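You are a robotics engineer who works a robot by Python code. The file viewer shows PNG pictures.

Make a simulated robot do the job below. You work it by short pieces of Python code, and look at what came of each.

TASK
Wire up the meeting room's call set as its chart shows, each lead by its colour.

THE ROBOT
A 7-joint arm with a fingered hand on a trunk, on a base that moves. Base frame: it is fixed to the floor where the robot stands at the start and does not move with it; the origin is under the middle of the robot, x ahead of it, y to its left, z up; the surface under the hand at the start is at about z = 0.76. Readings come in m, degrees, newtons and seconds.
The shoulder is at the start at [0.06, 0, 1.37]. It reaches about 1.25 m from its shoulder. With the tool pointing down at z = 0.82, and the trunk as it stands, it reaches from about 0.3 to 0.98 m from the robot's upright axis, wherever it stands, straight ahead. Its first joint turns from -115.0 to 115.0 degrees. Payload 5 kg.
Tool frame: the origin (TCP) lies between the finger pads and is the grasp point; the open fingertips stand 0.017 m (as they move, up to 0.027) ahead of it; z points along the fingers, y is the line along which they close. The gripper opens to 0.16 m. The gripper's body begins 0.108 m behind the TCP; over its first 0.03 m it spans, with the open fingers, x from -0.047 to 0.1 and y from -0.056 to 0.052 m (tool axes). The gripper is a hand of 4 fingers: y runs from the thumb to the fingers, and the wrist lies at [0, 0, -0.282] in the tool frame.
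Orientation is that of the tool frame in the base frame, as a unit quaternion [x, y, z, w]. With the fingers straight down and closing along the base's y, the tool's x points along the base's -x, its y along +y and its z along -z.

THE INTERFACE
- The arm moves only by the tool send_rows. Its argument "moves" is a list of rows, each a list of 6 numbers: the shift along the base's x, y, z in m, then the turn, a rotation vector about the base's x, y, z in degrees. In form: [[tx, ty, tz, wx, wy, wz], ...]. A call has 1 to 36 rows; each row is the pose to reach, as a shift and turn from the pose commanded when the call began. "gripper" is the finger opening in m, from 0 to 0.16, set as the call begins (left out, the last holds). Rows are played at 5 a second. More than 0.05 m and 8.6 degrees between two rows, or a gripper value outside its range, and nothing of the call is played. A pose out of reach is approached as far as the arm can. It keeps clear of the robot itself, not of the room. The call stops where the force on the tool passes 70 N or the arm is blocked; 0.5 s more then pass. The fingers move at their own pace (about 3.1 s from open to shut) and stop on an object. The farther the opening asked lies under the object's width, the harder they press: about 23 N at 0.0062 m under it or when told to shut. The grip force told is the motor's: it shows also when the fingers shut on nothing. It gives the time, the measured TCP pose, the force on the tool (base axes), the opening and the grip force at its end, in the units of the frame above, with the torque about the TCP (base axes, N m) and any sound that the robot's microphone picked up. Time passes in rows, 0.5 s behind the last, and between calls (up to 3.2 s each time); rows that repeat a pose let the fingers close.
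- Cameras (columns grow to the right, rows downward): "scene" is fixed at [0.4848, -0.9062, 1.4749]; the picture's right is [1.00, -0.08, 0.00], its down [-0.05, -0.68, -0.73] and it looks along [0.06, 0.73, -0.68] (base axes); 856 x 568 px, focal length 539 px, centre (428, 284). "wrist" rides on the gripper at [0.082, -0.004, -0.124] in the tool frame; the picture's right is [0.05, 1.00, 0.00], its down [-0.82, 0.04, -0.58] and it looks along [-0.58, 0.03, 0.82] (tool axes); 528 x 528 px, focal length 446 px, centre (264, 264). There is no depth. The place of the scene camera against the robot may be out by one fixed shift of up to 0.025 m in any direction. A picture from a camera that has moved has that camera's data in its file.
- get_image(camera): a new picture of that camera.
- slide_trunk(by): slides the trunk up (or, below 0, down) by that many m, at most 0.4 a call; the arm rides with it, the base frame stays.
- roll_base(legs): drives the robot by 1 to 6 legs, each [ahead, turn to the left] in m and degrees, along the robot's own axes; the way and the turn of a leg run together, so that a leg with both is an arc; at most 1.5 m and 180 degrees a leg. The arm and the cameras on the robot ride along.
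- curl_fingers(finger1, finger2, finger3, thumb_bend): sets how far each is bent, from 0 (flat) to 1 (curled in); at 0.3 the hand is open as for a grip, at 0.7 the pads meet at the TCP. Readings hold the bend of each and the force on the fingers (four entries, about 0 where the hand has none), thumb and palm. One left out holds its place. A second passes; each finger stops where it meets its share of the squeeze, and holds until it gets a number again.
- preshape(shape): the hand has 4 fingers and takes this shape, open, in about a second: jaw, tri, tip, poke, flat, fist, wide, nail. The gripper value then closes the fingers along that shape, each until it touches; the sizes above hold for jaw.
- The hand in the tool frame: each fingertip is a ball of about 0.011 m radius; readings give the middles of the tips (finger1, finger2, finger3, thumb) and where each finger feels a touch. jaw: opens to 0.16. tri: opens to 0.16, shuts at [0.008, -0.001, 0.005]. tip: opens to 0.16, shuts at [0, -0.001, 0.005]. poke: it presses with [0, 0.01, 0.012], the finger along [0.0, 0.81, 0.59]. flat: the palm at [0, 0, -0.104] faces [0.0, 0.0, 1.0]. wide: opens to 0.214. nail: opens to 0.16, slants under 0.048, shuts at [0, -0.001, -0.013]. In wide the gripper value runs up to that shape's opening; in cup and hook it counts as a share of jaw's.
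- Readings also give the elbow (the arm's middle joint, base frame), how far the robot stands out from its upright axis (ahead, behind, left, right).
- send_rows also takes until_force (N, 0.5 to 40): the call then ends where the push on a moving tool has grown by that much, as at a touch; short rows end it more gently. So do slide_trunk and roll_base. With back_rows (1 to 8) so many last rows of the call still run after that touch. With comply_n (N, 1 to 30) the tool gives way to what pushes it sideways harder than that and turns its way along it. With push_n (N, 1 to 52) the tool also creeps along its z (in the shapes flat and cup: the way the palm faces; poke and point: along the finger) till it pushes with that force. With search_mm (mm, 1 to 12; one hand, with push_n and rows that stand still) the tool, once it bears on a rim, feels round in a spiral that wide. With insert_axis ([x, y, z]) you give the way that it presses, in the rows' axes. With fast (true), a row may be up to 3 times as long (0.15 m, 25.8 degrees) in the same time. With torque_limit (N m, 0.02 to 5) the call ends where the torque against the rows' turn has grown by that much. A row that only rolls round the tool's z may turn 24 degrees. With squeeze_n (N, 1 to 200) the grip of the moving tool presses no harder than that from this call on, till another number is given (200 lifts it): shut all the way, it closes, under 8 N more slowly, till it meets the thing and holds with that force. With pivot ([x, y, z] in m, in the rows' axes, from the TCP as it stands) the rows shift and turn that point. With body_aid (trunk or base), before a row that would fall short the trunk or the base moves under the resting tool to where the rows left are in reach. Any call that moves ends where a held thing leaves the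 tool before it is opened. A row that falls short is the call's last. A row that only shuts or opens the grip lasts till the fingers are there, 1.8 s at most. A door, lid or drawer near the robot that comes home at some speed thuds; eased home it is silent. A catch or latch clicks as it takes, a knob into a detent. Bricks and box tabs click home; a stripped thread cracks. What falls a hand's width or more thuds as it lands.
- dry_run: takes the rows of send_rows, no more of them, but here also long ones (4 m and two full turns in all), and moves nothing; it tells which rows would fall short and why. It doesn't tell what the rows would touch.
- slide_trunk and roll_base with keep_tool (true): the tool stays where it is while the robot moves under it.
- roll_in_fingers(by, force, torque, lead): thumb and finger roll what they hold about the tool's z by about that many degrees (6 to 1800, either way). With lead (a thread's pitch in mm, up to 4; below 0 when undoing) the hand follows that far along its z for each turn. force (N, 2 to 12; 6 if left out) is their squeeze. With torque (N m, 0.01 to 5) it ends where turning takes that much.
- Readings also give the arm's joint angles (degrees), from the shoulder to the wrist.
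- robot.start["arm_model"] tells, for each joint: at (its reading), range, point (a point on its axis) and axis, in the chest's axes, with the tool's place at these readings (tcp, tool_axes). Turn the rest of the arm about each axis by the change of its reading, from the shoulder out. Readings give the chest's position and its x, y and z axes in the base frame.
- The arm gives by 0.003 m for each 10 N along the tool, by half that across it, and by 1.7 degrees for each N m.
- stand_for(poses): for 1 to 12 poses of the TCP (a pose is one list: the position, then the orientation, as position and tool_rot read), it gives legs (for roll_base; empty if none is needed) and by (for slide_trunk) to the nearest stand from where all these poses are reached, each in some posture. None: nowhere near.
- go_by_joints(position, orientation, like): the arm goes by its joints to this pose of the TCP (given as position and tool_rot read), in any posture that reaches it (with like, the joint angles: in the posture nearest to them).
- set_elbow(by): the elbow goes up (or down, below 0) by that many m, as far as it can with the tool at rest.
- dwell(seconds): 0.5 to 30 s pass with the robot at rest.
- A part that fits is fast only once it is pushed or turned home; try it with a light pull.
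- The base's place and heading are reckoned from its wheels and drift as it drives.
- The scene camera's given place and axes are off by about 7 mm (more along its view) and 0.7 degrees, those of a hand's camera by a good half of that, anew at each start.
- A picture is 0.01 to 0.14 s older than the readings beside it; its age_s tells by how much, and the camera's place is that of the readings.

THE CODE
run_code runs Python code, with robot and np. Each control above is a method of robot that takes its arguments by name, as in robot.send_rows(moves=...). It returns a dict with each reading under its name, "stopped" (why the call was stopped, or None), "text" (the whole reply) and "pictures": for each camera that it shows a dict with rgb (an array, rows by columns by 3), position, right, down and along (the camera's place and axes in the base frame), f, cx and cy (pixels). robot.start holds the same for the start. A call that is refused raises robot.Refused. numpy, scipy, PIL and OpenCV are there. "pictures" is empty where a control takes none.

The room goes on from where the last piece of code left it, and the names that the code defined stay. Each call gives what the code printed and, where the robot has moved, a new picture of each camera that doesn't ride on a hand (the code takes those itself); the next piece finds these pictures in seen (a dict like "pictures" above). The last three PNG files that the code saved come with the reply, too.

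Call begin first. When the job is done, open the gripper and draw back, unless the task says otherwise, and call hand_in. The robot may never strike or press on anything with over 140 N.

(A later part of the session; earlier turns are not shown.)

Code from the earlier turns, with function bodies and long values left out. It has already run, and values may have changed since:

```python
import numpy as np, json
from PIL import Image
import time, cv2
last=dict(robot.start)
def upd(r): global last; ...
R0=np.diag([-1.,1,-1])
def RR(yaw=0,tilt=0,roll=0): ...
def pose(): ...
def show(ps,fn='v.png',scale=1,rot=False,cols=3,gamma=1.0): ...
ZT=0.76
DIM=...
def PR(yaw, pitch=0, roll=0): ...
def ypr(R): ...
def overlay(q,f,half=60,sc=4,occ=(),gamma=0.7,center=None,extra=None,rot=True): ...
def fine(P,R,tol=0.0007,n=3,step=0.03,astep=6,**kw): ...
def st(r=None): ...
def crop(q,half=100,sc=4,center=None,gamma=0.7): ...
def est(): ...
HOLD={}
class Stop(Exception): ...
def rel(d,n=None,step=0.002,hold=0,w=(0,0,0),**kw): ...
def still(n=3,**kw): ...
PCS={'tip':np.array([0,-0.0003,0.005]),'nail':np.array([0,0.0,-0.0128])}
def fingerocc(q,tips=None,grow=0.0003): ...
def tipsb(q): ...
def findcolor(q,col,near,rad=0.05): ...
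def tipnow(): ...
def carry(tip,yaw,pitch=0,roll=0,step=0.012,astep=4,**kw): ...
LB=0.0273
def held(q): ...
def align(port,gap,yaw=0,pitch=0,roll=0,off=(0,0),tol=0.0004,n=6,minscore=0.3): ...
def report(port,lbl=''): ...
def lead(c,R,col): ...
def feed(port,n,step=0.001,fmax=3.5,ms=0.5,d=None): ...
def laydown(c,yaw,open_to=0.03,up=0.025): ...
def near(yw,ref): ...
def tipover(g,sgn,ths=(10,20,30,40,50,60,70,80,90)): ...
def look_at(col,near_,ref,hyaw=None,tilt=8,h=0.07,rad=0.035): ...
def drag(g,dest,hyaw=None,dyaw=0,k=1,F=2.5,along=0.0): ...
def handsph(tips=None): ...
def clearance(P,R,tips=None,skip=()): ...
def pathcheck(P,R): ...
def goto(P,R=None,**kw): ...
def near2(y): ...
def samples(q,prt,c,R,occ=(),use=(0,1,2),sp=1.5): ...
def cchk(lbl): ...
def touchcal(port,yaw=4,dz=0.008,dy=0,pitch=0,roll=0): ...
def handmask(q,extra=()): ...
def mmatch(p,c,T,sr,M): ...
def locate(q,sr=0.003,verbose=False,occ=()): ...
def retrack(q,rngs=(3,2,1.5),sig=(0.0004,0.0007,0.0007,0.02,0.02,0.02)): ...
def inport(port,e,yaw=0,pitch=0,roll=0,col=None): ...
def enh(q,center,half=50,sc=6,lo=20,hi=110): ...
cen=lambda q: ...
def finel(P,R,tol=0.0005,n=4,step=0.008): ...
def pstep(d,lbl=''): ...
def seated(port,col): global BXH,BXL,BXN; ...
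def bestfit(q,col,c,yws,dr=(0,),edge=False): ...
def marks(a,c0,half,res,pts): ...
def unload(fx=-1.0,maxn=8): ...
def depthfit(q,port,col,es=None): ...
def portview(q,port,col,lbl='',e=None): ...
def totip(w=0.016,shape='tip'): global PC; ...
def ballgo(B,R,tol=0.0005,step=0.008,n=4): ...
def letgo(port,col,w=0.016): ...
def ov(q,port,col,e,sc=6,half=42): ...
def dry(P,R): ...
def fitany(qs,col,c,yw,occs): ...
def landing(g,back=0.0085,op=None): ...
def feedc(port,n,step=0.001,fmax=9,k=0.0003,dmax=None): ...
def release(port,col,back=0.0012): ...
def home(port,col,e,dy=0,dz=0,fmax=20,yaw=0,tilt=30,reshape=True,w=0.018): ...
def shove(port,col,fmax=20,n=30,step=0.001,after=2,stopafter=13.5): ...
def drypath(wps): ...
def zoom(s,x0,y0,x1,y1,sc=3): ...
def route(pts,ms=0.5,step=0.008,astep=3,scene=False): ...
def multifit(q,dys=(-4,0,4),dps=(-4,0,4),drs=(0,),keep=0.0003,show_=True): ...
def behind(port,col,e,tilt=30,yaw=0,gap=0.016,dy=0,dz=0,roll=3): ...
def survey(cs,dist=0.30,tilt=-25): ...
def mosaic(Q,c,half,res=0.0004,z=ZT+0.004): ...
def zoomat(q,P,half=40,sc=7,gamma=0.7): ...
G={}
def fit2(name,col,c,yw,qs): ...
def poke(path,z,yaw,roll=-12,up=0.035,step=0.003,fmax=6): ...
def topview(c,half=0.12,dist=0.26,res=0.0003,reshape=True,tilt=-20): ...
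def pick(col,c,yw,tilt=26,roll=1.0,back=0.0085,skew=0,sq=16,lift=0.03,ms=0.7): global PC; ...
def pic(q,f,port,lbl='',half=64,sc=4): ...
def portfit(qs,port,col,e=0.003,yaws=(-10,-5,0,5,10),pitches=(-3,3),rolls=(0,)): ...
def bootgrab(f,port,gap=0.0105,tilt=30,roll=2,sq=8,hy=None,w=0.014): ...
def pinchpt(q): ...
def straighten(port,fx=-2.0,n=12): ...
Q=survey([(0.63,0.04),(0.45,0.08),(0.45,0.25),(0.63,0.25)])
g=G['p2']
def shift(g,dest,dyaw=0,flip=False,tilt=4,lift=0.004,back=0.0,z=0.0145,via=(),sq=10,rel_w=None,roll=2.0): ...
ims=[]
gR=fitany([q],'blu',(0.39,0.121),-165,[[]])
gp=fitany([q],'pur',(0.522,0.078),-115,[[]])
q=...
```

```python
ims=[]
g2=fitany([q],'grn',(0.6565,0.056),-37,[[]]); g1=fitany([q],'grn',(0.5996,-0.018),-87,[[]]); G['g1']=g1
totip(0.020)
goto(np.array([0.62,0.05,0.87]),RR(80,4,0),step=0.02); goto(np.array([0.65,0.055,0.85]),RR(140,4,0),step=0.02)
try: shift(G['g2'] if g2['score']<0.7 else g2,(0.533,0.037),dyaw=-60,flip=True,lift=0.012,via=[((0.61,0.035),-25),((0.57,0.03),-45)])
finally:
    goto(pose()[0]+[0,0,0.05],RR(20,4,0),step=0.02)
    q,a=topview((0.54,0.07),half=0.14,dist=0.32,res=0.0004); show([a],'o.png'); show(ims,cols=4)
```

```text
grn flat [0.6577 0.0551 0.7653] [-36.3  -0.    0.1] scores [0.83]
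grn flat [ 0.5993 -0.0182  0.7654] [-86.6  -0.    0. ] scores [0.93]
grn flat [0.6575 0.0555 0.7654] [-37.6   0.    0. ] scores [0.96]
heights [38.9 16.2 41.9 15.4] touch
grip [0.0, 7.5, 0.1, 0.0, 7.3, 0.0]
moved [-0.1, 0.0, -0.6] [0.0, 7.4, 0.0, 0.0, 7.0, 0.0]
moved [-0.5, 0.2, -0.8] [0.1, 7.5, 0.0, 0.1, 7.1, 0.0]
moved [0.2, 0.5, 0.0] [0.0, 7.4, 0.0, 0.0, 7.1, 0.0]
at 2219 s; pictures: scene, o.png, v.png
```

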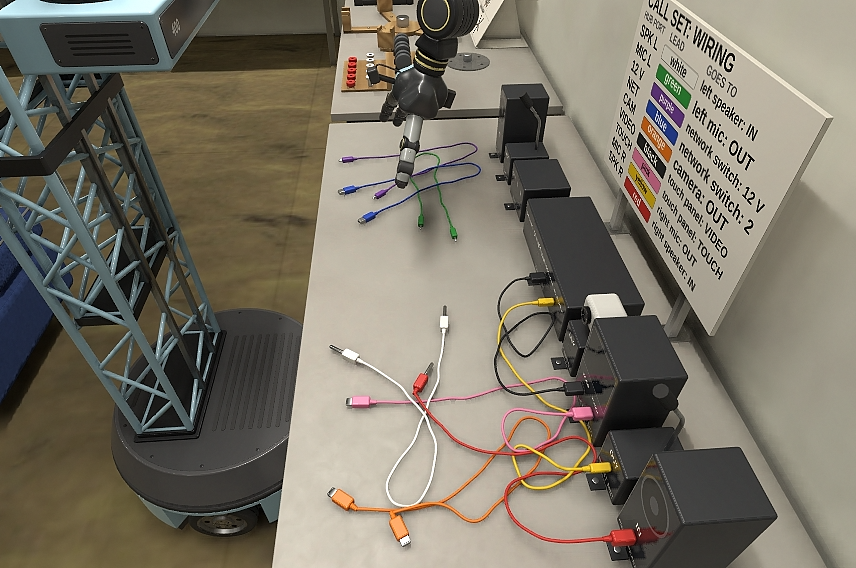

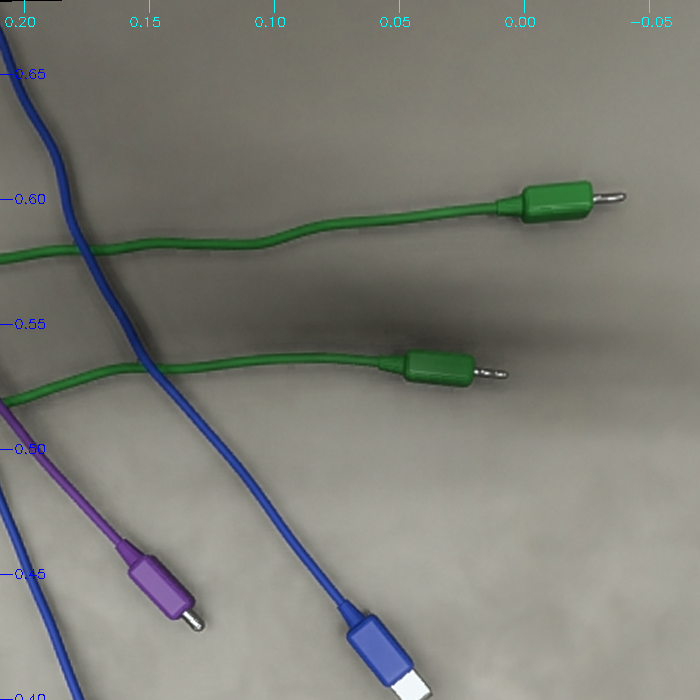

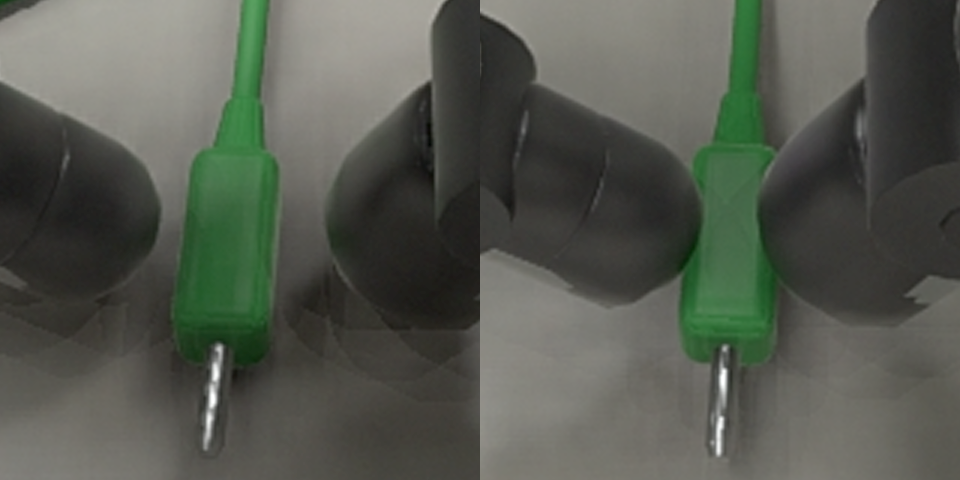

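```python
ims=[]
g=fitany([q],'grn',(0.599,-0.014),-86,[[]])
goto(np.array([0.57,0.0,0.88]),RR(-60,8,0),step=0.03)
totip(0.0215,'nail')
goto(np.array([0.59,-0.005,0.84]),RR(-85,20,0),step=0.03)
try:
    q,f=pick('grn',g['c'],ypr(g['R'])[0],tilt=24,skew=3,roll=1.5,back=0.0095)
    route([((0.605,-0.085,0.797),-72),((0.65,-0.105,0.80),-38),((0.70,-0.09,0.803),-10),((0.72,-0.068,0.805),0)])
    q=est(); multifit(q,dys=(-2,0,2),dps=(-2,0,2))
finally: show(ims,'v.png',cols=4); st()
```

```text
grn flat [ 0.599  -0.0115  0.7653] [-85.  -0.   0.] scores [0.93]
grn flat [ 0.5985 -0.0129  0.7653] [-84.6   0.    0.1] scores [0.93]
heights [12.5 13.1 31.  14. ] [0.0, 0.8, 0.0, 0.0, 10.2, 0.0] [-0.4, 0.3, 11.3]
grn [ 0.599  -0.0127  0.7656] [-84.8   0.1   0.1] rms 0.24 106
balls in plug [[-10.9, 22.0, 7.5], [-9.5, -22.1, 8.5]]
shut [5.1, 14.0, 0.0, 0.0, 16.1, 0.1] 0.0067
inhand tip [ 0.6015 -0.0409  0.7929] ypr [-84.7   0.6  -1.6] rel hand [ -3.4 -23.4  -4.7] balls in plug [[-9.8, 14.2, 6.0], [-11.3, -14.8, 8.8]] rms 0.26 36
-72 0.85 [-1.6, 0.5, -0.1] 7.2 [-0.0005, 0.0065, -0.012] [-0.0008, -0.0048, -0.0108]
-38 0.79 [0.0, 0.4, 0.1] 7.0 [0.0003, 0.0066, -0.0123] [-0.001, -0.0046, -0.0119]
-10 0.74 [-0.3, -0.6, -0.1] 6.9 [0.0005, 0.0069, -0.0112] [0.0005, -0.0052, -0.0126]
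0 0.73 [0.4, -1.4, -0.4] 6.8 [0.0008, 0.0071, -0.0109] [-0.0001, -0.0052, -0.0118]
   0.885 0.2 [ 0.6947 -0.0682  0.8039] [-2.1  2.8 -0.7]
   0.884 0.21 [ 0.6947 -0.0682  0.8039] [-1.8  2.   0.1]
   0.884 0.21 [ 0.6946 -0.0682  0.8039] [-1.8  1.9  0.2]
   0.883 0.22 [ 0.6947 -0.0682  0.8039] [-2.   2.3 -0.2]
tip [ 0.7223 -0.0693  0.8052] rel hand [ -5.1 -20.3  -5.9] balls [[-9.8, 13.6, 7.0], [-10.1, -15.5, 9.5]]
t 2254.1 pos [0.6902, -0.0681, 0.7999] F [0.04, 0.59, -0.54] w 0.1253 gf 5.9 ff [0.1, 6.8, 0.1, 0.0, 6.2, 0.1] tips [-0.0003, 0.0144, -0.0108] [0.0007, -0.0143, -0.0161] b [0.02, 0.72, 0.0, 0.88] | touch: [-, [0.0008, 0.0071, -0.0109], -, [-0.0001, -0.0052, -0.0118]]
at 2254 s; pictures: scene
```

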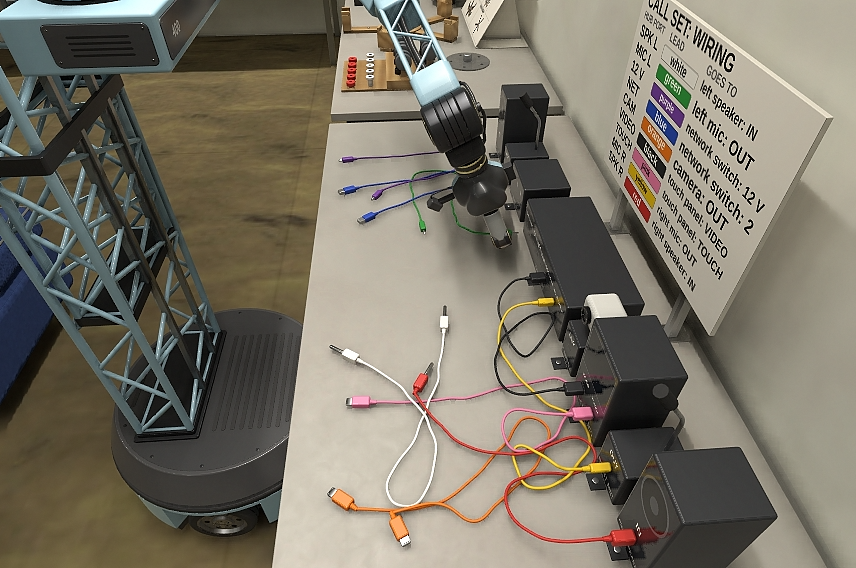

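```python
im0=ims[-1:]; ims=[]
def show(ps,fn='v.png',scale=1,rot=False,cols=3,gamma=1.0):
    if not len(ps): return
    L=[]
    for p in ps:
        a=p['rgb'] if isinstance(p,dict) else p
        if gamma!=1: a=(255*(a/255.)**gamma).astype(np.uint8)
        if rot: a=a[::-1,::-1]
        if scale!=1: a=cv2.resize(np.ascontiguousarray(a),None,fx=scale,fy=scale,interpolation=cv2.INTER_CUBIC)
        L.append(a)
    h=max(a.shape[0] for a in L); w=max(a.shape[1] for a in L)
    cols=max(1,min(cols,len(L),1950//w)); rws=-(-len(L)//cols); o=np.zeros((rws*h,cols*w,3),np.uint8)
    for i,a in enumerate(L): o[(i//cols)*h:(i//cols)*h+a.shape[0],(i%cols)*w:(i%cols)*w+a.shape[1]]=a
    if o.shape[0]>1900: k=1900/o.shape[0]; o=cv2.resize(o,None,fx=k,fy=k,interpolation=cv2.INTER_AREA)
    Image.fromarray(o).save(fn)
def lineup(port,yaw=0,roll=0,off=(-0.0002,0.0002),pitch=0):
    align(port,0.008,yaw=yaw,roll=roll,pitch=pitch,off=off,n=3,tol=0.001); multifit(est(),dys=(-2,0,2),dps=(-2,0,2),show_=False,keep=0.0001)
    align(port,0.002,yaw=yaw,roll=roll,pitch=pitch,off=off); return report(port,'al')
try:
    lineup('hMICL'); q,f=feedc('hMICL',7,fmax=2.5)
finally: show(im0+ims)
```

```text
align 1 [0.6 0.3 0. ] [-0.2  0.1 -0.3] score 0.88
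   0.938 0.2 [ 0.7094 -0.0682  0.7993] [0.1 0.4 0.8]
   0.932 0.22 [ 0.7095 -0.0683  0.7993] [-0.3  1.4  0.6]
   0.931 0.22 [ 0.7095 -0.0683  0.7993] [-0.3  1.5  0.4]
   0.929 0.22 [ 0.7095 -0.0683  0.7993] [-0.2  1.4  0.6]
tip [ 0.7371 -0.0682  0.7994] rel hand [ -5.3 -20.1  -5.3] balls [[-9.6, 13.6, 7.1], [-8.8, -14.7, 10.1]]
 align 3 [0.7 0.  0.1] [-0.1  0.2 -0.1] score 0.38
al depth -2.7 dy -0.2 dz 0.1 ypr [0.1 0.2 0.1] score 0.36 f3x 0.7327 F [-0.12, -0.12, -0.13] ff [0.0, 5.5, 0.1, 0.1, 5.9, 0.1]  
depth -1.9 dy -0.4 dz -0.2 [0.02, -0.26, -0.52] M [0.03, -0.05, -0.04] [5.5, 0.0, 0.0, 5.9] score 0.35  
depth -0.7 dy -0.3 dz -0.4 [-0.25, -0.12, -0.02] M [0.0, 0.01, -0.01] [5.5, 0.0, 0.1, 6.0] score 0.37  
depth -0.3 dy -1.3 dz -0.4 [-1.08, 0.27, -0.04] M [0.01, -0.02, -0.01] [5.6, 0.1, 0.0, 6.0] score 0.32  
depth 0.7 dy -1.6 dz -0.5 [-4.19, -0.08, 0.03] M [-0.01, 0.0, 0.01] [5.7, 0.1, 0.0, 6.3] score 0.32
at 2265 s; pictures: scene, v.png
```

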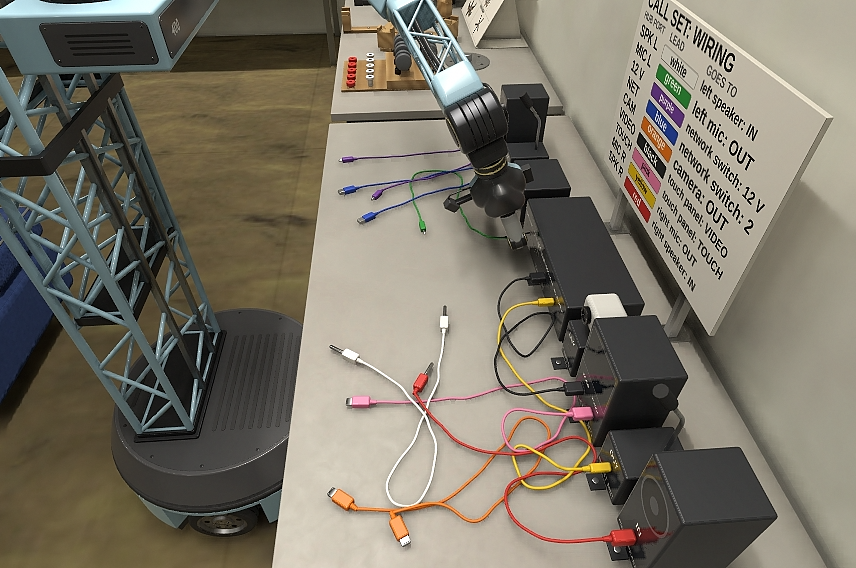

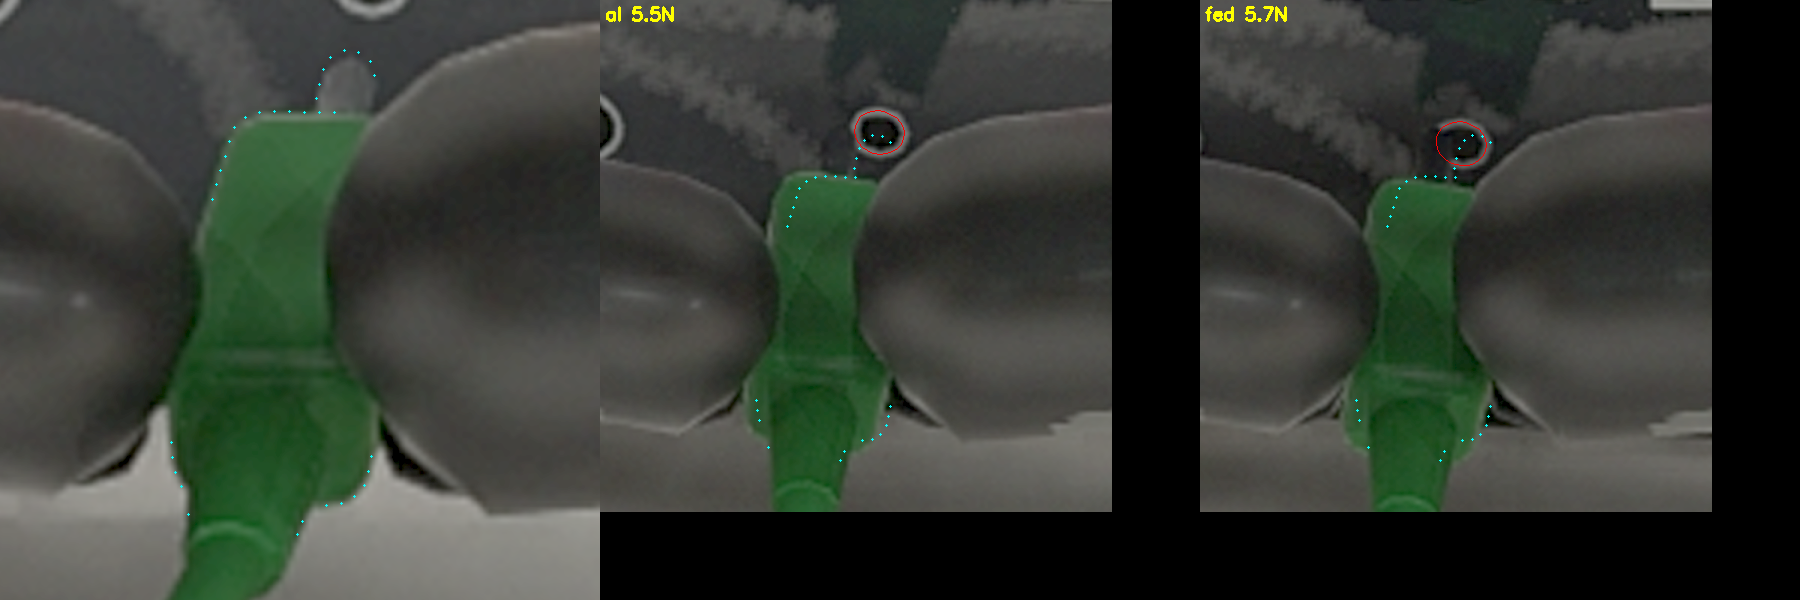

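```python
ims=[]
rel([-0.006,0,0],step=0.002,hold=2)
q=est(); multifit(q,dys=(0,4,8),dps=(-3,0,3),drs=(10,20,30),keep=0.0003); st()
show(ims)
```

```text
0.935 0.22 [ 0.7136 -0.0681  0.7982] [ 4.6  5.6 11.1]
   0.93 0.21 [ 0.7136 -0.0681  0.7981] [ 4.7  6.  16. ]
   0.921 0.21 [ 0.7136 -0.0682  0.7982] [ 3.8  6.2 11.6]
   0.92 0.21 [ 0.7136 -0.0681  0.7983] [ 4.6  5.4 10.9]
tip [ 0.741  -0.0659  0.8009] rel hand [ -0.1 -15.    7.6] balls [[-6.9, 14.3, 6.0], [-8.0, -12.9, 14.6]]
t 2266.5 pos [0.7093, -0.0691, 0.7949] F [-0.6, 0.45, -0.32] w 0.125 gf 6.0 ff [0.0, 5.3, 0.1, 0.0, 6.1, 0.0] tips [-0.0003, 0.0144, -0.0108] [-0.0004, -0.0137, -0.0158] b [0.02, 0.72, 0.0, 0.88] | touch: [-, [0.0029, 0.0069, -0.0062], -, [-0.0004, -0.0053, -0.0066]]
at 2267 s; pictures: scene, v.png
```

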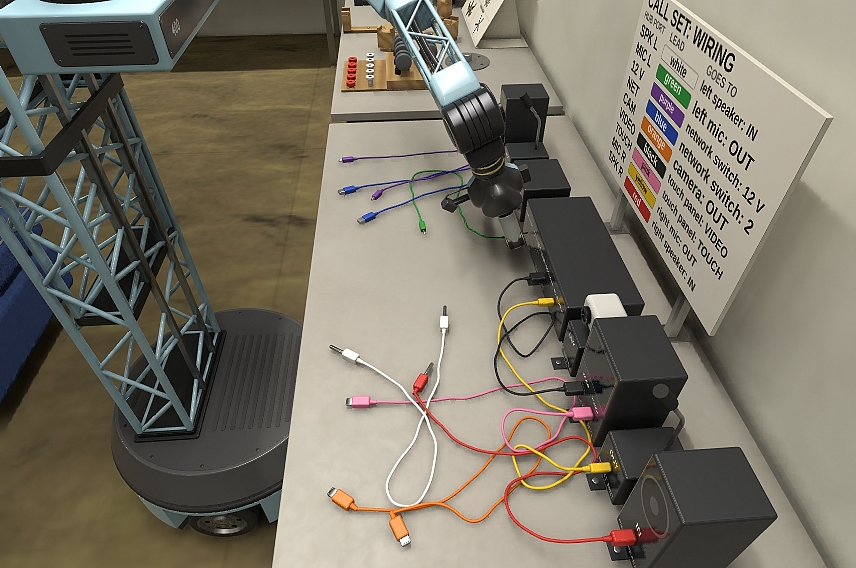

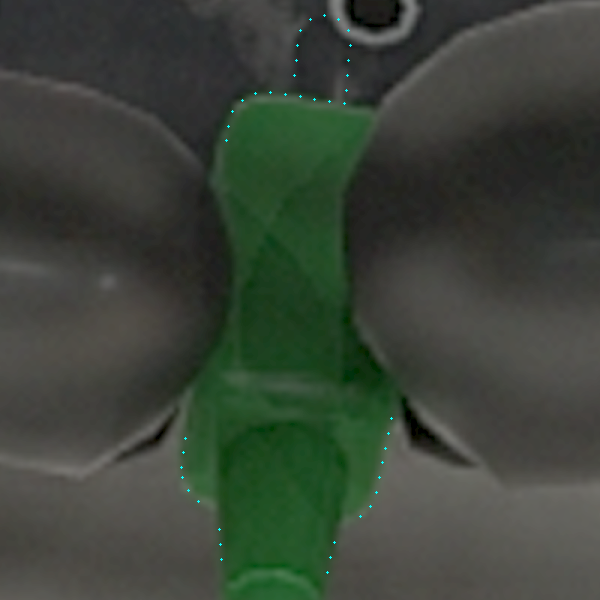

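```python
ims=[]
p,R=pose(); goto(p+[-0.06,-0.005,0.0],R,step=0.006,hold=3)
q=est(); multifit(q,dys=(-3,0,3),dps=(-5,0,4),drs=(0,8),keep=0.001); st()
show(ims+[q['rgb'][::-1,::-1]])
```

```text
0.95 0.19 [ 0.6536 -0.0725  0.7981] [ 4.3  5.8 13.3]
   0.949 0.18 [ 0.6536 -0.0725  0.7981] [ 4.3  5.8 13.1]
   0.947 0.17 [ 0.6532 -0.0726  0.7984] [ 4.3  4.9 12.9]
   0.946 0.17 [ 0.6533 -0.0726  0.7984] [ 4.4  5.  13.1]
tip [ 0.681  -0.0704  0.8009] rel hand [ -0.4 -14.4   9.6] balls [[-7.1, 14.5, 6.0], [-8.0, -12.4, 15.5]]
t 2269.4 pos [0.649, -0.0735, 0.7959] F [0.33, -0.45, -0.11] w 0.125 gf 6.0 ff [0.1, 5.4, 0.1, 0.0, 6.0, 0.1] tips [-0.0003, 0.0144, -0.0108] [-0.0004, -0.0137, -0.0158] b [0.02, 0.72, 0.0, 0.88] | touch: [-, [0.0028, 0.0069, -0.0058], -, [0.0, -0.0054, -0.0068]]
at 2269 s; pictures: scene, v.png
```

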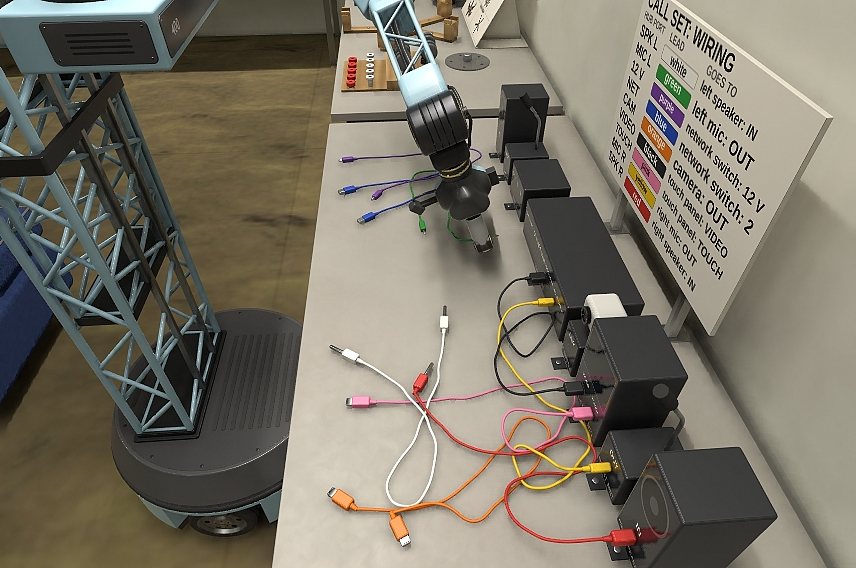

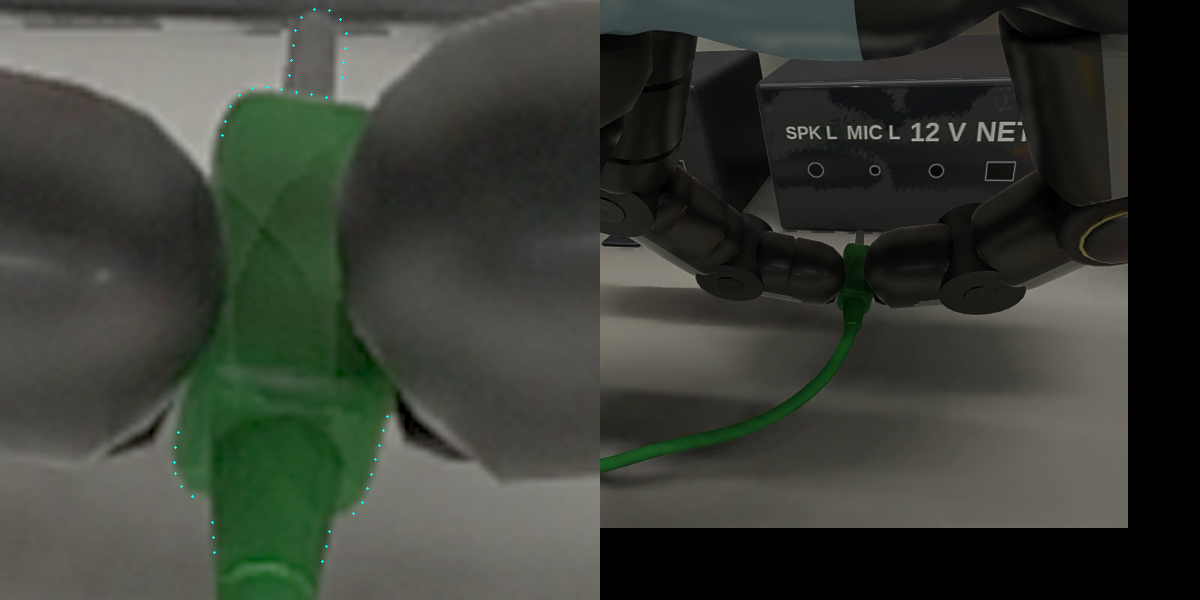

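```python
ims=[]
def laydown(c,yaw,open_to=0.03,up=0.025,keeproll=False):
    col=HOLD['col']; H=DIM[col][1]; Lt=LB/2+DIM[col][2][0]
    tip=np.array([c[0],c[1],ZT+H/2])+PR(yaw)[:,0]*Lt
    t,Rp=tipnow(); rl=(ypr(R0@HOLD['R'])[2]+2) if keeproll else 0
    carry([tip[0],tip[1],max(t[2],ZT+0.03)],yaw,0,rl,step=0.008,astep=3)
    carry(tip+[0,0,0.012],yaw,0,rl,step=0.006,hold=1)
    for i in range(4):
        q=est(); f=held(q); h=f['c'][2]-ZT-H/2; ff=last['finger forces']
        if h<0.0015 or last['contact_force'][2]>6.5: break
        rel([0,0,-min(h-0.0005,0.006)],step=0.002,hold=2)
    print('lay h',round(h,4),last['contact_force'])
    still(4,gripper=open_to,squeeze_n=200); rel([0,0,up],step=0.005,hold=2)
laydown((0.63,-0.085),-32,open_to=0.0215,keeproll=True,up=0.035)
q=est(); c,yw=findcolor(q,'grn',(0.63,-0.085),0.035); g=fitany([q],'grn',c,near(yw,-35),[fingerocc(q)]); ims.append(overlay(q,g,70,4,fingerocc(q)))
show(ims)
```

```text
lay h 0.0013 [-0.1, 0.1, 1.1]
grn flat [ 0.6269 -0.0869  0.7657] [-47.   -0.1  -0.1] scores [0.95]
at 2280 s; pictures: scene, v.png
```

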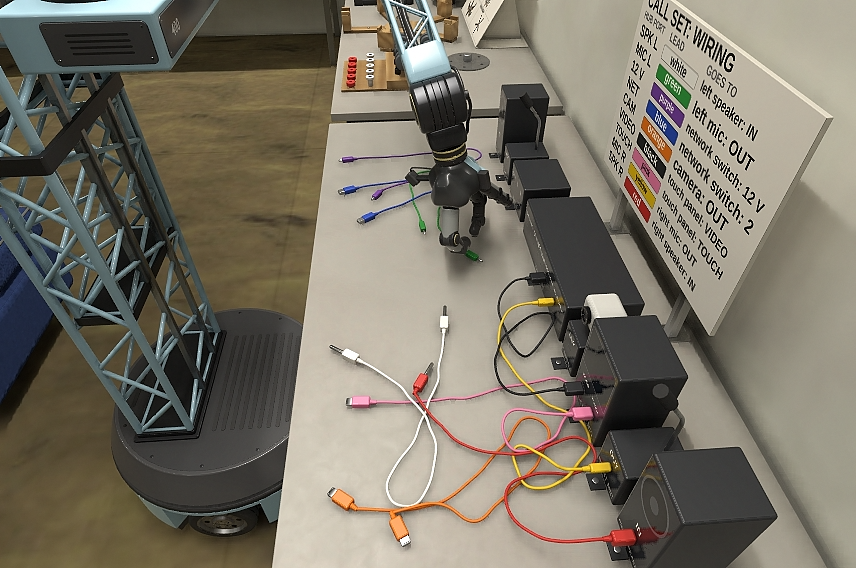

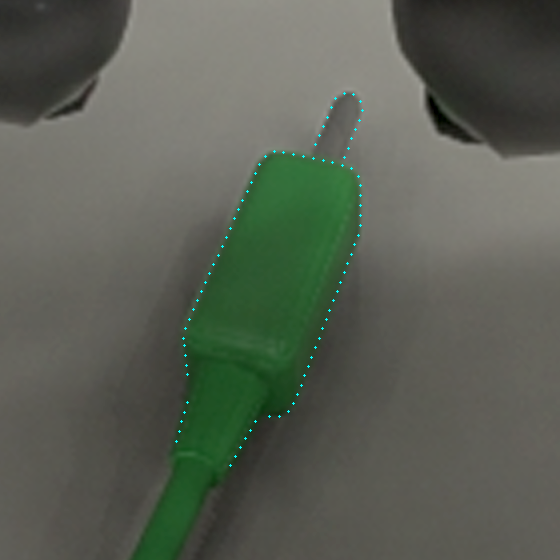

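```python
ims=[]
try:
    q,f=pick('grn',g['c'],ypr(g['R'])[0],tilt=24,skew=3,roll=2.5,back=0.0085,sq=18)
    route([((0.665,-0.095,0.797),-25),((0.685,-0.072,0.80),0)])
    q=est(); multifit(q,dys=(-2,0,2),dps=(-2,0,2),drs=(0,6))
finally: show(ims,'v.png',cols=3); st()
```

```text
grn flat [ 0.6279 -0.0871  0.7652] [-46.8   0.    0.1] scores [0.94]
heights [10.2 14.3 33.8 13.6] [0.8, 0.0, 0.0, 0.0, 4.2, 0.0] [-0.4, 1.1, 5.2]
grn [ 0.6287 -0.087   0.7659] [-46.9   0.1  -0.1] rms 0.23 108
balls in plug [[-10.5, 20.0, 8.4], [-7.8, -23.2, 7.6]]
shut [4.4, 14.4, 0.0, 0.0, 14.3, 0.0] 0.0063
inhand tip [ 0.6449 -0.1085  0.7942] ypr [-47.3   1.1   1.6] rel hand [ -3.7 -22.6  -2.5] balls in plug [[-9.7, 12.7, 7.5], [-9.8, -14.9, 9.7]] rms 0.23 36
-25 0.86 [0.3, 0.5, 0.2] 15.1 [0.0013, 0.0037, -0.0105] [-0.0006, -0.0082, -0.0122]
0 0.83 [0.1, 1.0, -0.5] 15.0 [0.0014, 0.0038, -0.0104] [0.0006, -0.0084, -0.0117]
   0.869 0.2 [ 0.658  -0.0717  0.8004] [ 0.7 -0.6  4.8]
   0.863 0.19 [ 0.658  -0.0717  0.8004] [ 0.9 -0.6  5.3]
   0.86 0.19 [ 0.658  -0.0717  0.8004] [ 0.7 -0.5  5. ]
   0.859 0.2 [ 0.658  -0.0717  0.8004] [ 0.9 -0.6  5.2]
tip [ 0.6857 -0.0713  0.8001] rel hand [ -3.1 -23.3   2.4] balls [[-9.7, 13.3, 6.3], [-10.0, -14.0, 10.8]]
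t 2300.2 pos [0.6538, -0.0693, 0.7959] F [0.14, 0.02, -0.2] w 0.1301 gf 14.4 ff [0.1, 15.0, 0.0, 0.0, 14.9, 0.0] tips [-0.0003, 0.0108, -0.0122] [0.0002, -0.0167, -0.0154] b [0.01, 0.74, 0.03, 0.87] | touch: [-, [0.0014, 0.0038, -0.0104], -, [0.0006, -0.0084, -0.0117]]
at 2300 s; pictures: scene, v.png
```

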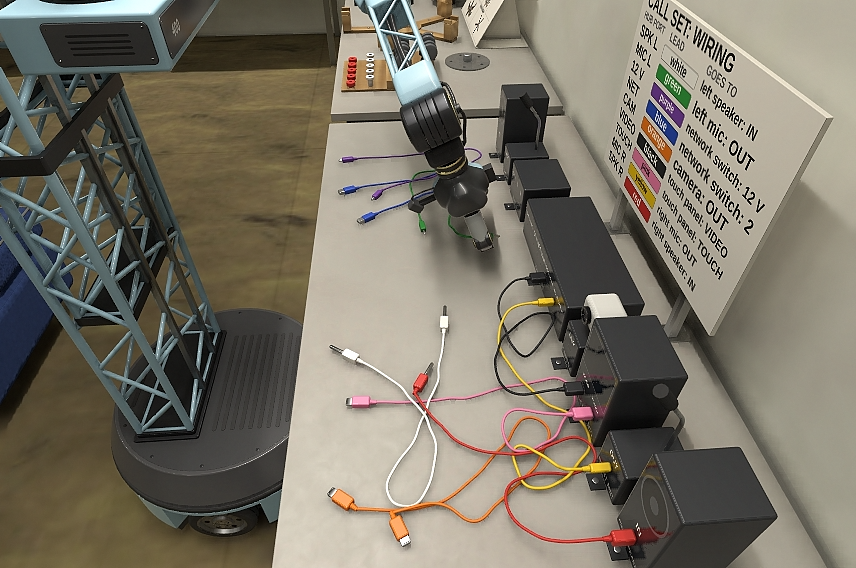

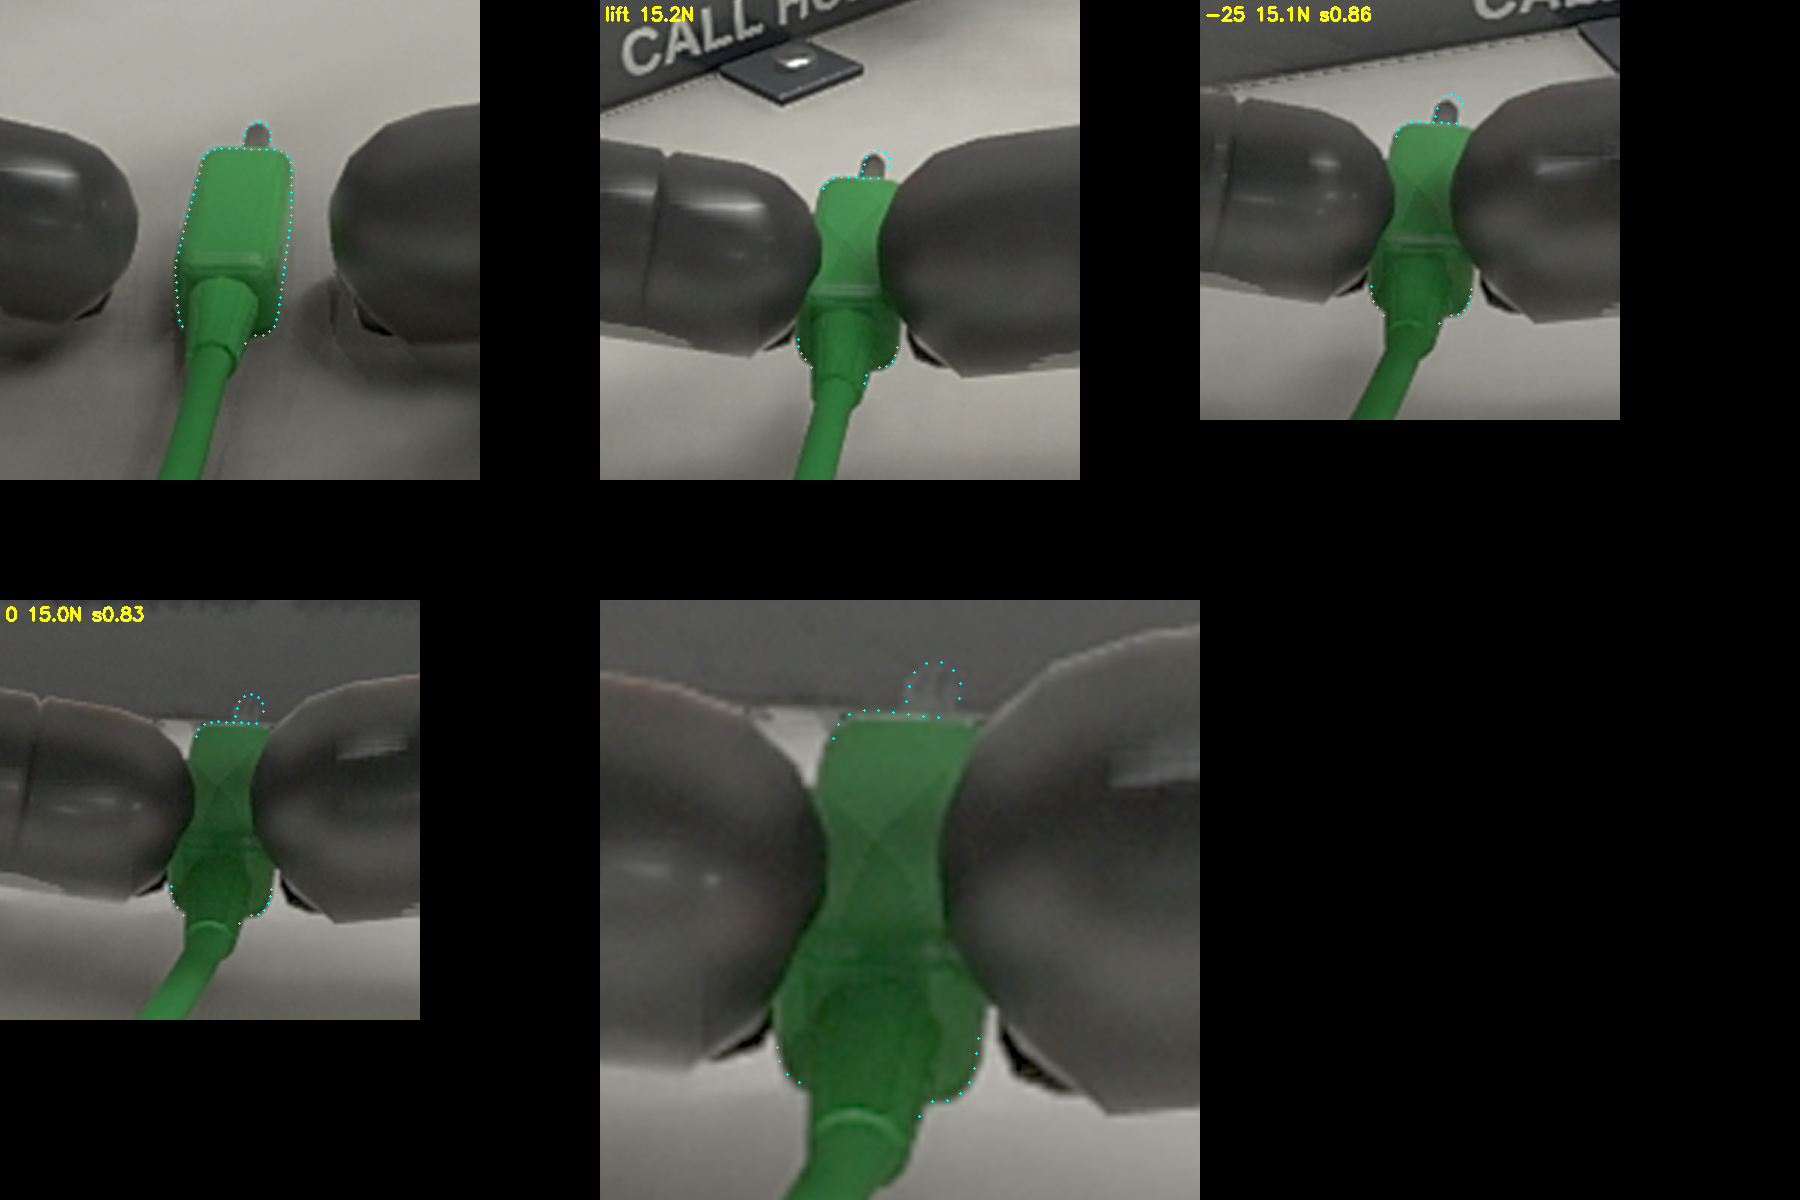

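```python
ims=[]
try:
    carry([0.725,-0.068,0.80],0,0,6,step=0.006)
    align('hMICL',0.008,roll=6,off=(-0.0002,0.0003),n=3,tol=0.001); align('hMICL',0.002,roll=6,off=(-0.0002,0.0003)); report('hMICL','al')
    q,f=feedc('hMICL',7,fmax=2.5)
finally: show(ims)
```

```text
align 1 [ 0.3 -0.4 -0.9] [ 0.1  0.1 -0.1] score 0.78
 align 5 [ 0.6  0.  -0.1] [ 0.1  0.3 -0.1] score 0.69
al depth -2.6 dy -0.2 dz 0.4 ypr [0.1 0.3 5.9] score 0.67 f3x 0.7371 F [0.25, -0.07, 0.14] ff [0.1, 14.3, 0.0, 0.0, 14.1, 0.1]  
depth -1.6 dy -0.1 dz 0.3 [-0.1, 0.26, -0.28] M [-0.02, -0.01, -0.02] [14.3, 0.0, 0.0, 14.0] score 0.67  
depth -1.7 dy -0.2 dz 0.3 [0.04, 0.4, -0.36] M [0.0, 0.01, 0.03] [14.3, 0.1, 0.0, 14.0] score 0.70  
depth 0.4 dy -0.1 dz 1.1 [-0.11, 0.12, 0.39] M [-0.01, 0.02, 0.03] [14.2, 0.0, 0.0, 13.9] score 0.65  
depth 1.8 dy -0.1 dz 0.8 [-0.08, 0.14, -0.3] M [0.0, 0.01, -0.02] [14.1, 0.0, 0.0, 13.9] score 0.63  
depth 2.8 dy 0.1 dz 0.6 [0.07, -0.01, -0.09] M [0.0, 0.02, -0.03] [14.0, 0.0, 0.0, 13.9] score 0.64  
depth 2.8 dy 0.2 dz -0.6 [0.05, 0.09, -0.1] M [0.01, 0.02, -0.02] [14.1, 0.0, 0.0, 13.9] score 0.63  
depth 4.4 dy -0.7 dz -0.6 [-1.6, 0.73, 0.14] M [-0.01, -0.03, 0.01] [14.4, 0.0, 0.1, 13.7] score 0.63
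at 2315 s; pictures: scene, v.png
```

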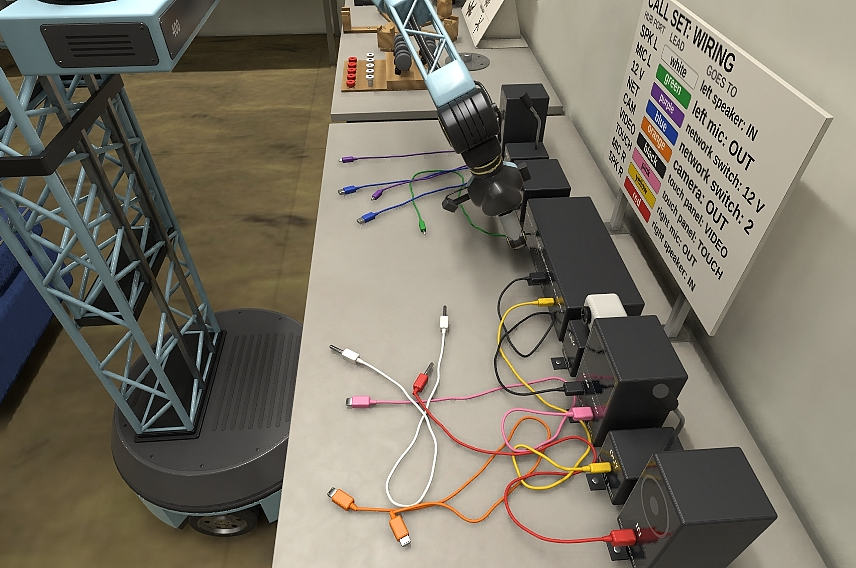

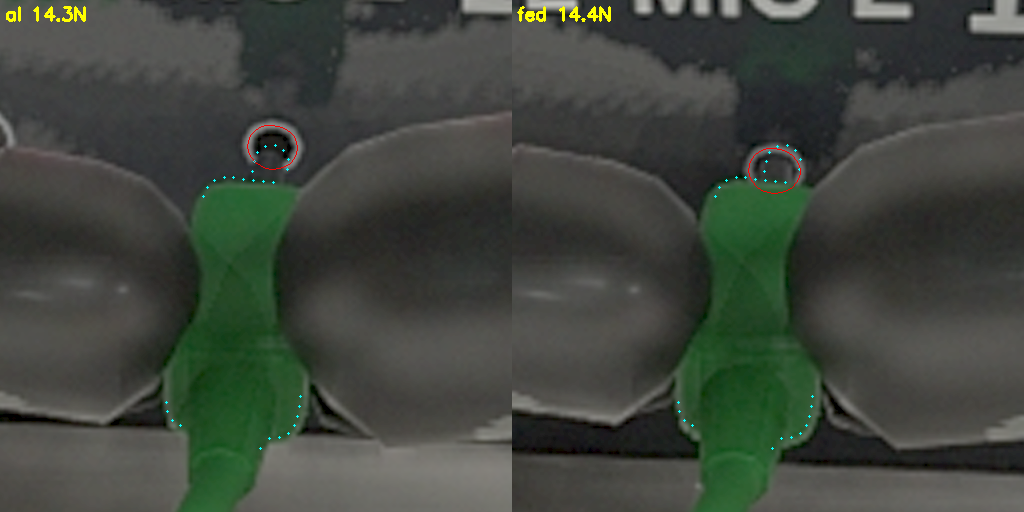

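```python
import inspect
ims=[]; sc=[]
q,f=feedc('hMICL',6,fmax=7)
show(ims)
```

```text
depth 5.3 dy -0.6 dz 0.0 [-2.46, 0.4, -0.04] M [0.02, -0.04, -0.01] [14.4, 0.0, 0.0, 13.9] score 0.54  
depth 5.5 dy -0.6 dz 0.1 [-3.4, 0.25, -0.1] M [0.02, -0.05, -0.03] [14.5, 0.0, 0.0, 13.9] score 0.51  
depth 6.4 dy -0.8 dz 0.1 [-4.03, 0.36, 0.09] M [0.01, -0.02, 0.0] [14.6, 0.0, 0.1, 13.8] score 0.46  
depth 7.5 dy -0.8 dz 0.2 [-3.15, 0.37, 0.06] M [0.0, -0.05, 0.07] [14.6, 0.5, 0.0, 13.9] score 0.46  
depth 8.0 dy -0.2 dz 0.7 [-4.6, -0.85, 0.52] M [0.16, -0.07, 0.18] [11.7, 1.8, 0.0, 12.0] score 0.50  
depth 8.7 dy -0.7 dz 0.5 [-5.95, 0.4, 1.25] M [0.1, -0.14, 0.3] [12.1, 2.4, 0.0, 11.6] score 0.43
at 2321 s; pictures: scene, v.png
```

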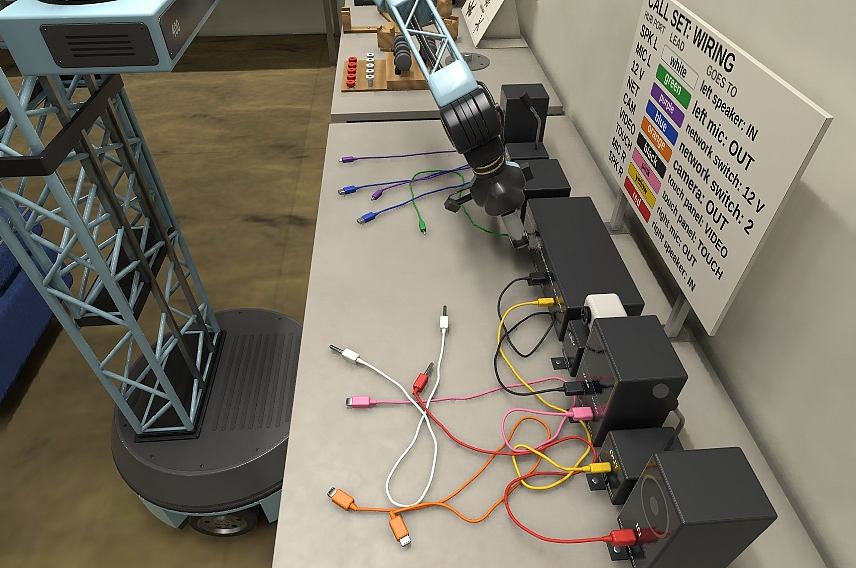

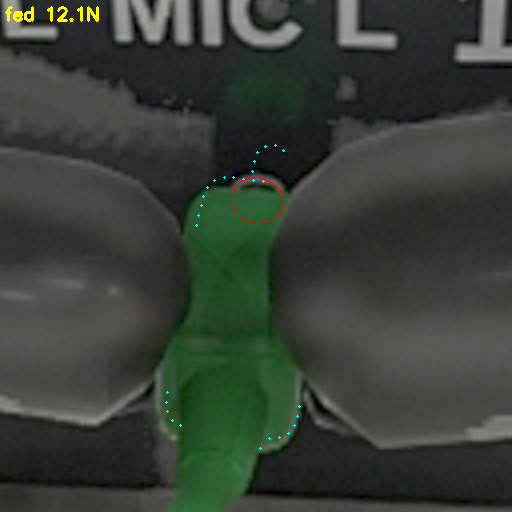

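```python
ims=[]
e,s=release('hMICL','grn',back=0.001)
f=portfit([locate(est())],'hMICL','grn',e=e)
show(ims)
```

```text
opened [-3.12, -0.34, 0.29] [0.0, 0.1, 1.1, 0.0, 0.0, 0.1]
released depth 7.0 score 0.55
portfit depth 6.6 ypr [-2.   1.7 -1.1] boot end [-44.7   1.6  -1.1] score 0.96
at 2327 s; pictures: scene, v.png
```

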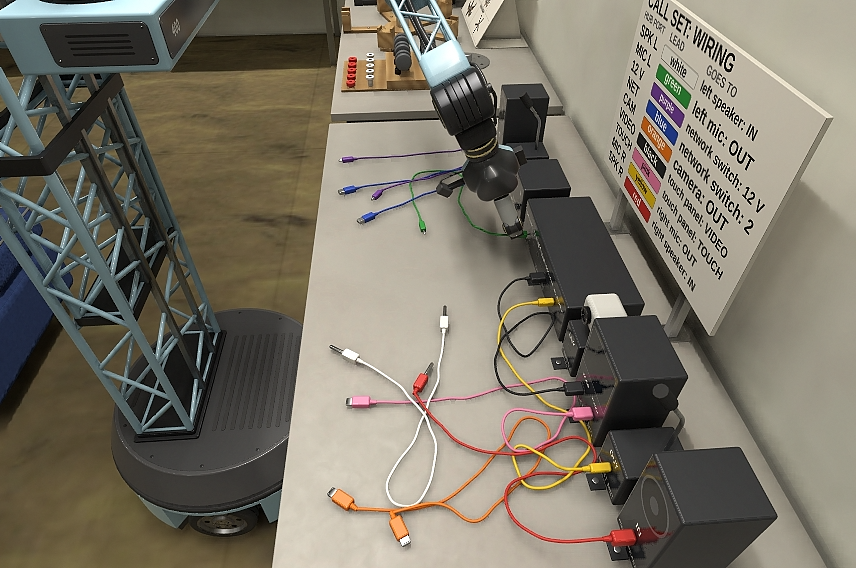

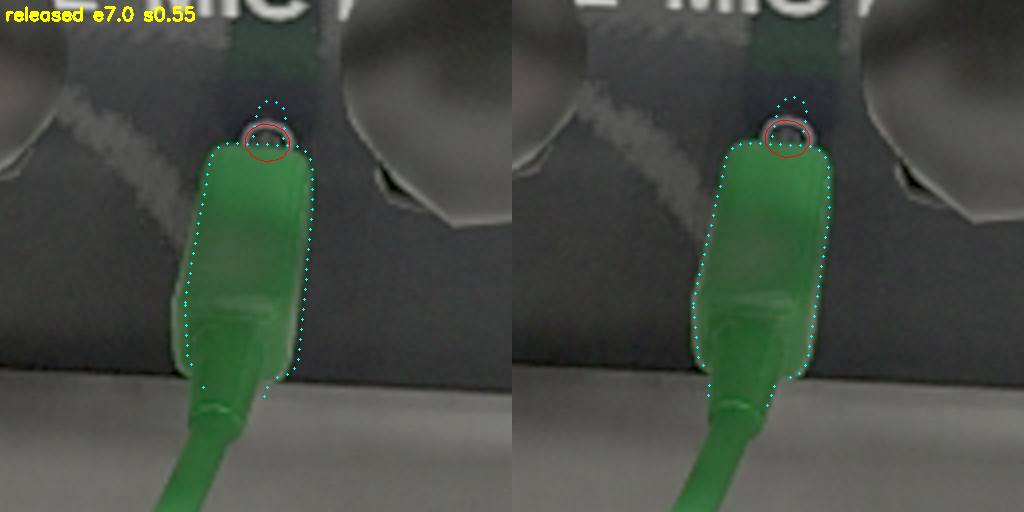

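```python
ims=[]
ok=home('hMICL','grn',0.0066,dy=0.0008)
print(ok); show(ims)
```

```text
above depth 6.5 score 0.61
balls [[0.6954, -0.0473, 0.7997], [0.6942, -0.0887, 0.7995]] [-0.29, 0.24, 0.23]
behind depth 7.5 score 0.63
closed [-1.12, 0.1, 0.08] [0.1, 0.4, 0.0, 0.1, 0.5, 0.1]
ball x 0.6963 dy -0.3 dz -0.1 [-5.26, -0.12, 0.02] [1.1, 0.0, 0.1, 1.0]  
ball x 0.6965 dy 0.1 dz 0.0 [-5.84, 0.29, -0.15] [1.0, 0.1, 0.0, 1.1]  
ball x 0.6970 dy -0.4 dz -0.8 [-7.63, 0.17, 0.58] [1.4, 0.1, 0.0, 1.4]  
ball x 0.6973 dy 0.1 dz 0.4 [-8.05, 0.22, 0.2] [1.3, 0.1, 0.0, 1.6]  
ball x 0.6979 dy 0.4 dz -0.2 [-9.97, -0.21, 0.04] [1.5, 0.0, 0.0, 2.0]  
ball x 0.6981 dy 0.5 dz 0.0 [-11.29, 0.05, 0.05] [1.6, 0.0, 0.1, 2.2]  
ball x 0.6982 dy 0.4 dz 0.1 [-10.5, -0.24, 0.22] [1.6, 0.1, 0.0, 2.2]  
ball x 0.6988 dy 0.3 dz -0.1 [-13.75, -0.25, 0.31] [2.3, 0.0, 0.1, 2.8]  
ball x 0.6995 dy 0.1 dz 0.0 [-15.13, 0.16, 0.5] [2.8, 0.0, 0.0, 3.1]  
ball x 0.6998 dy 0.8 dz 0.7 [-16.69, 0.29, 1.0] [2.9, 0.0, 0.1, 3.4]  
ball x 0.7005 dy 0.6 dz 1.2 [-17.75, 0.38, 0.79] [3.2, 0.0, 0.0, 3.6]  
ball x 0.7009 dy 0.4 dz 0.8 [-18.85, 0.46, 1.93] [3.5, 0.0, 0.0, 3.9]  
ball x 0.7050 dy -0.3 dz 0.9 [-12.71, -0.36, 1.01] [2.1, 0.0, 0.0, 2.5] snap 
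ball x 0.7052 dy -0.4 dz 0.5 [-14.16, -0.09, 1.89] [2.4, 0.1, 0.0, 2.9]  
pushed depth 13.0 score 0.96
unloaded [0.22, -0.79, 1.89] [0.1, 0.3, 0.1, 0.0, 0.7, 0.0]
seat depth 13.5 score 0.86
True
at 2364 s; pictures: scene, v.png
```

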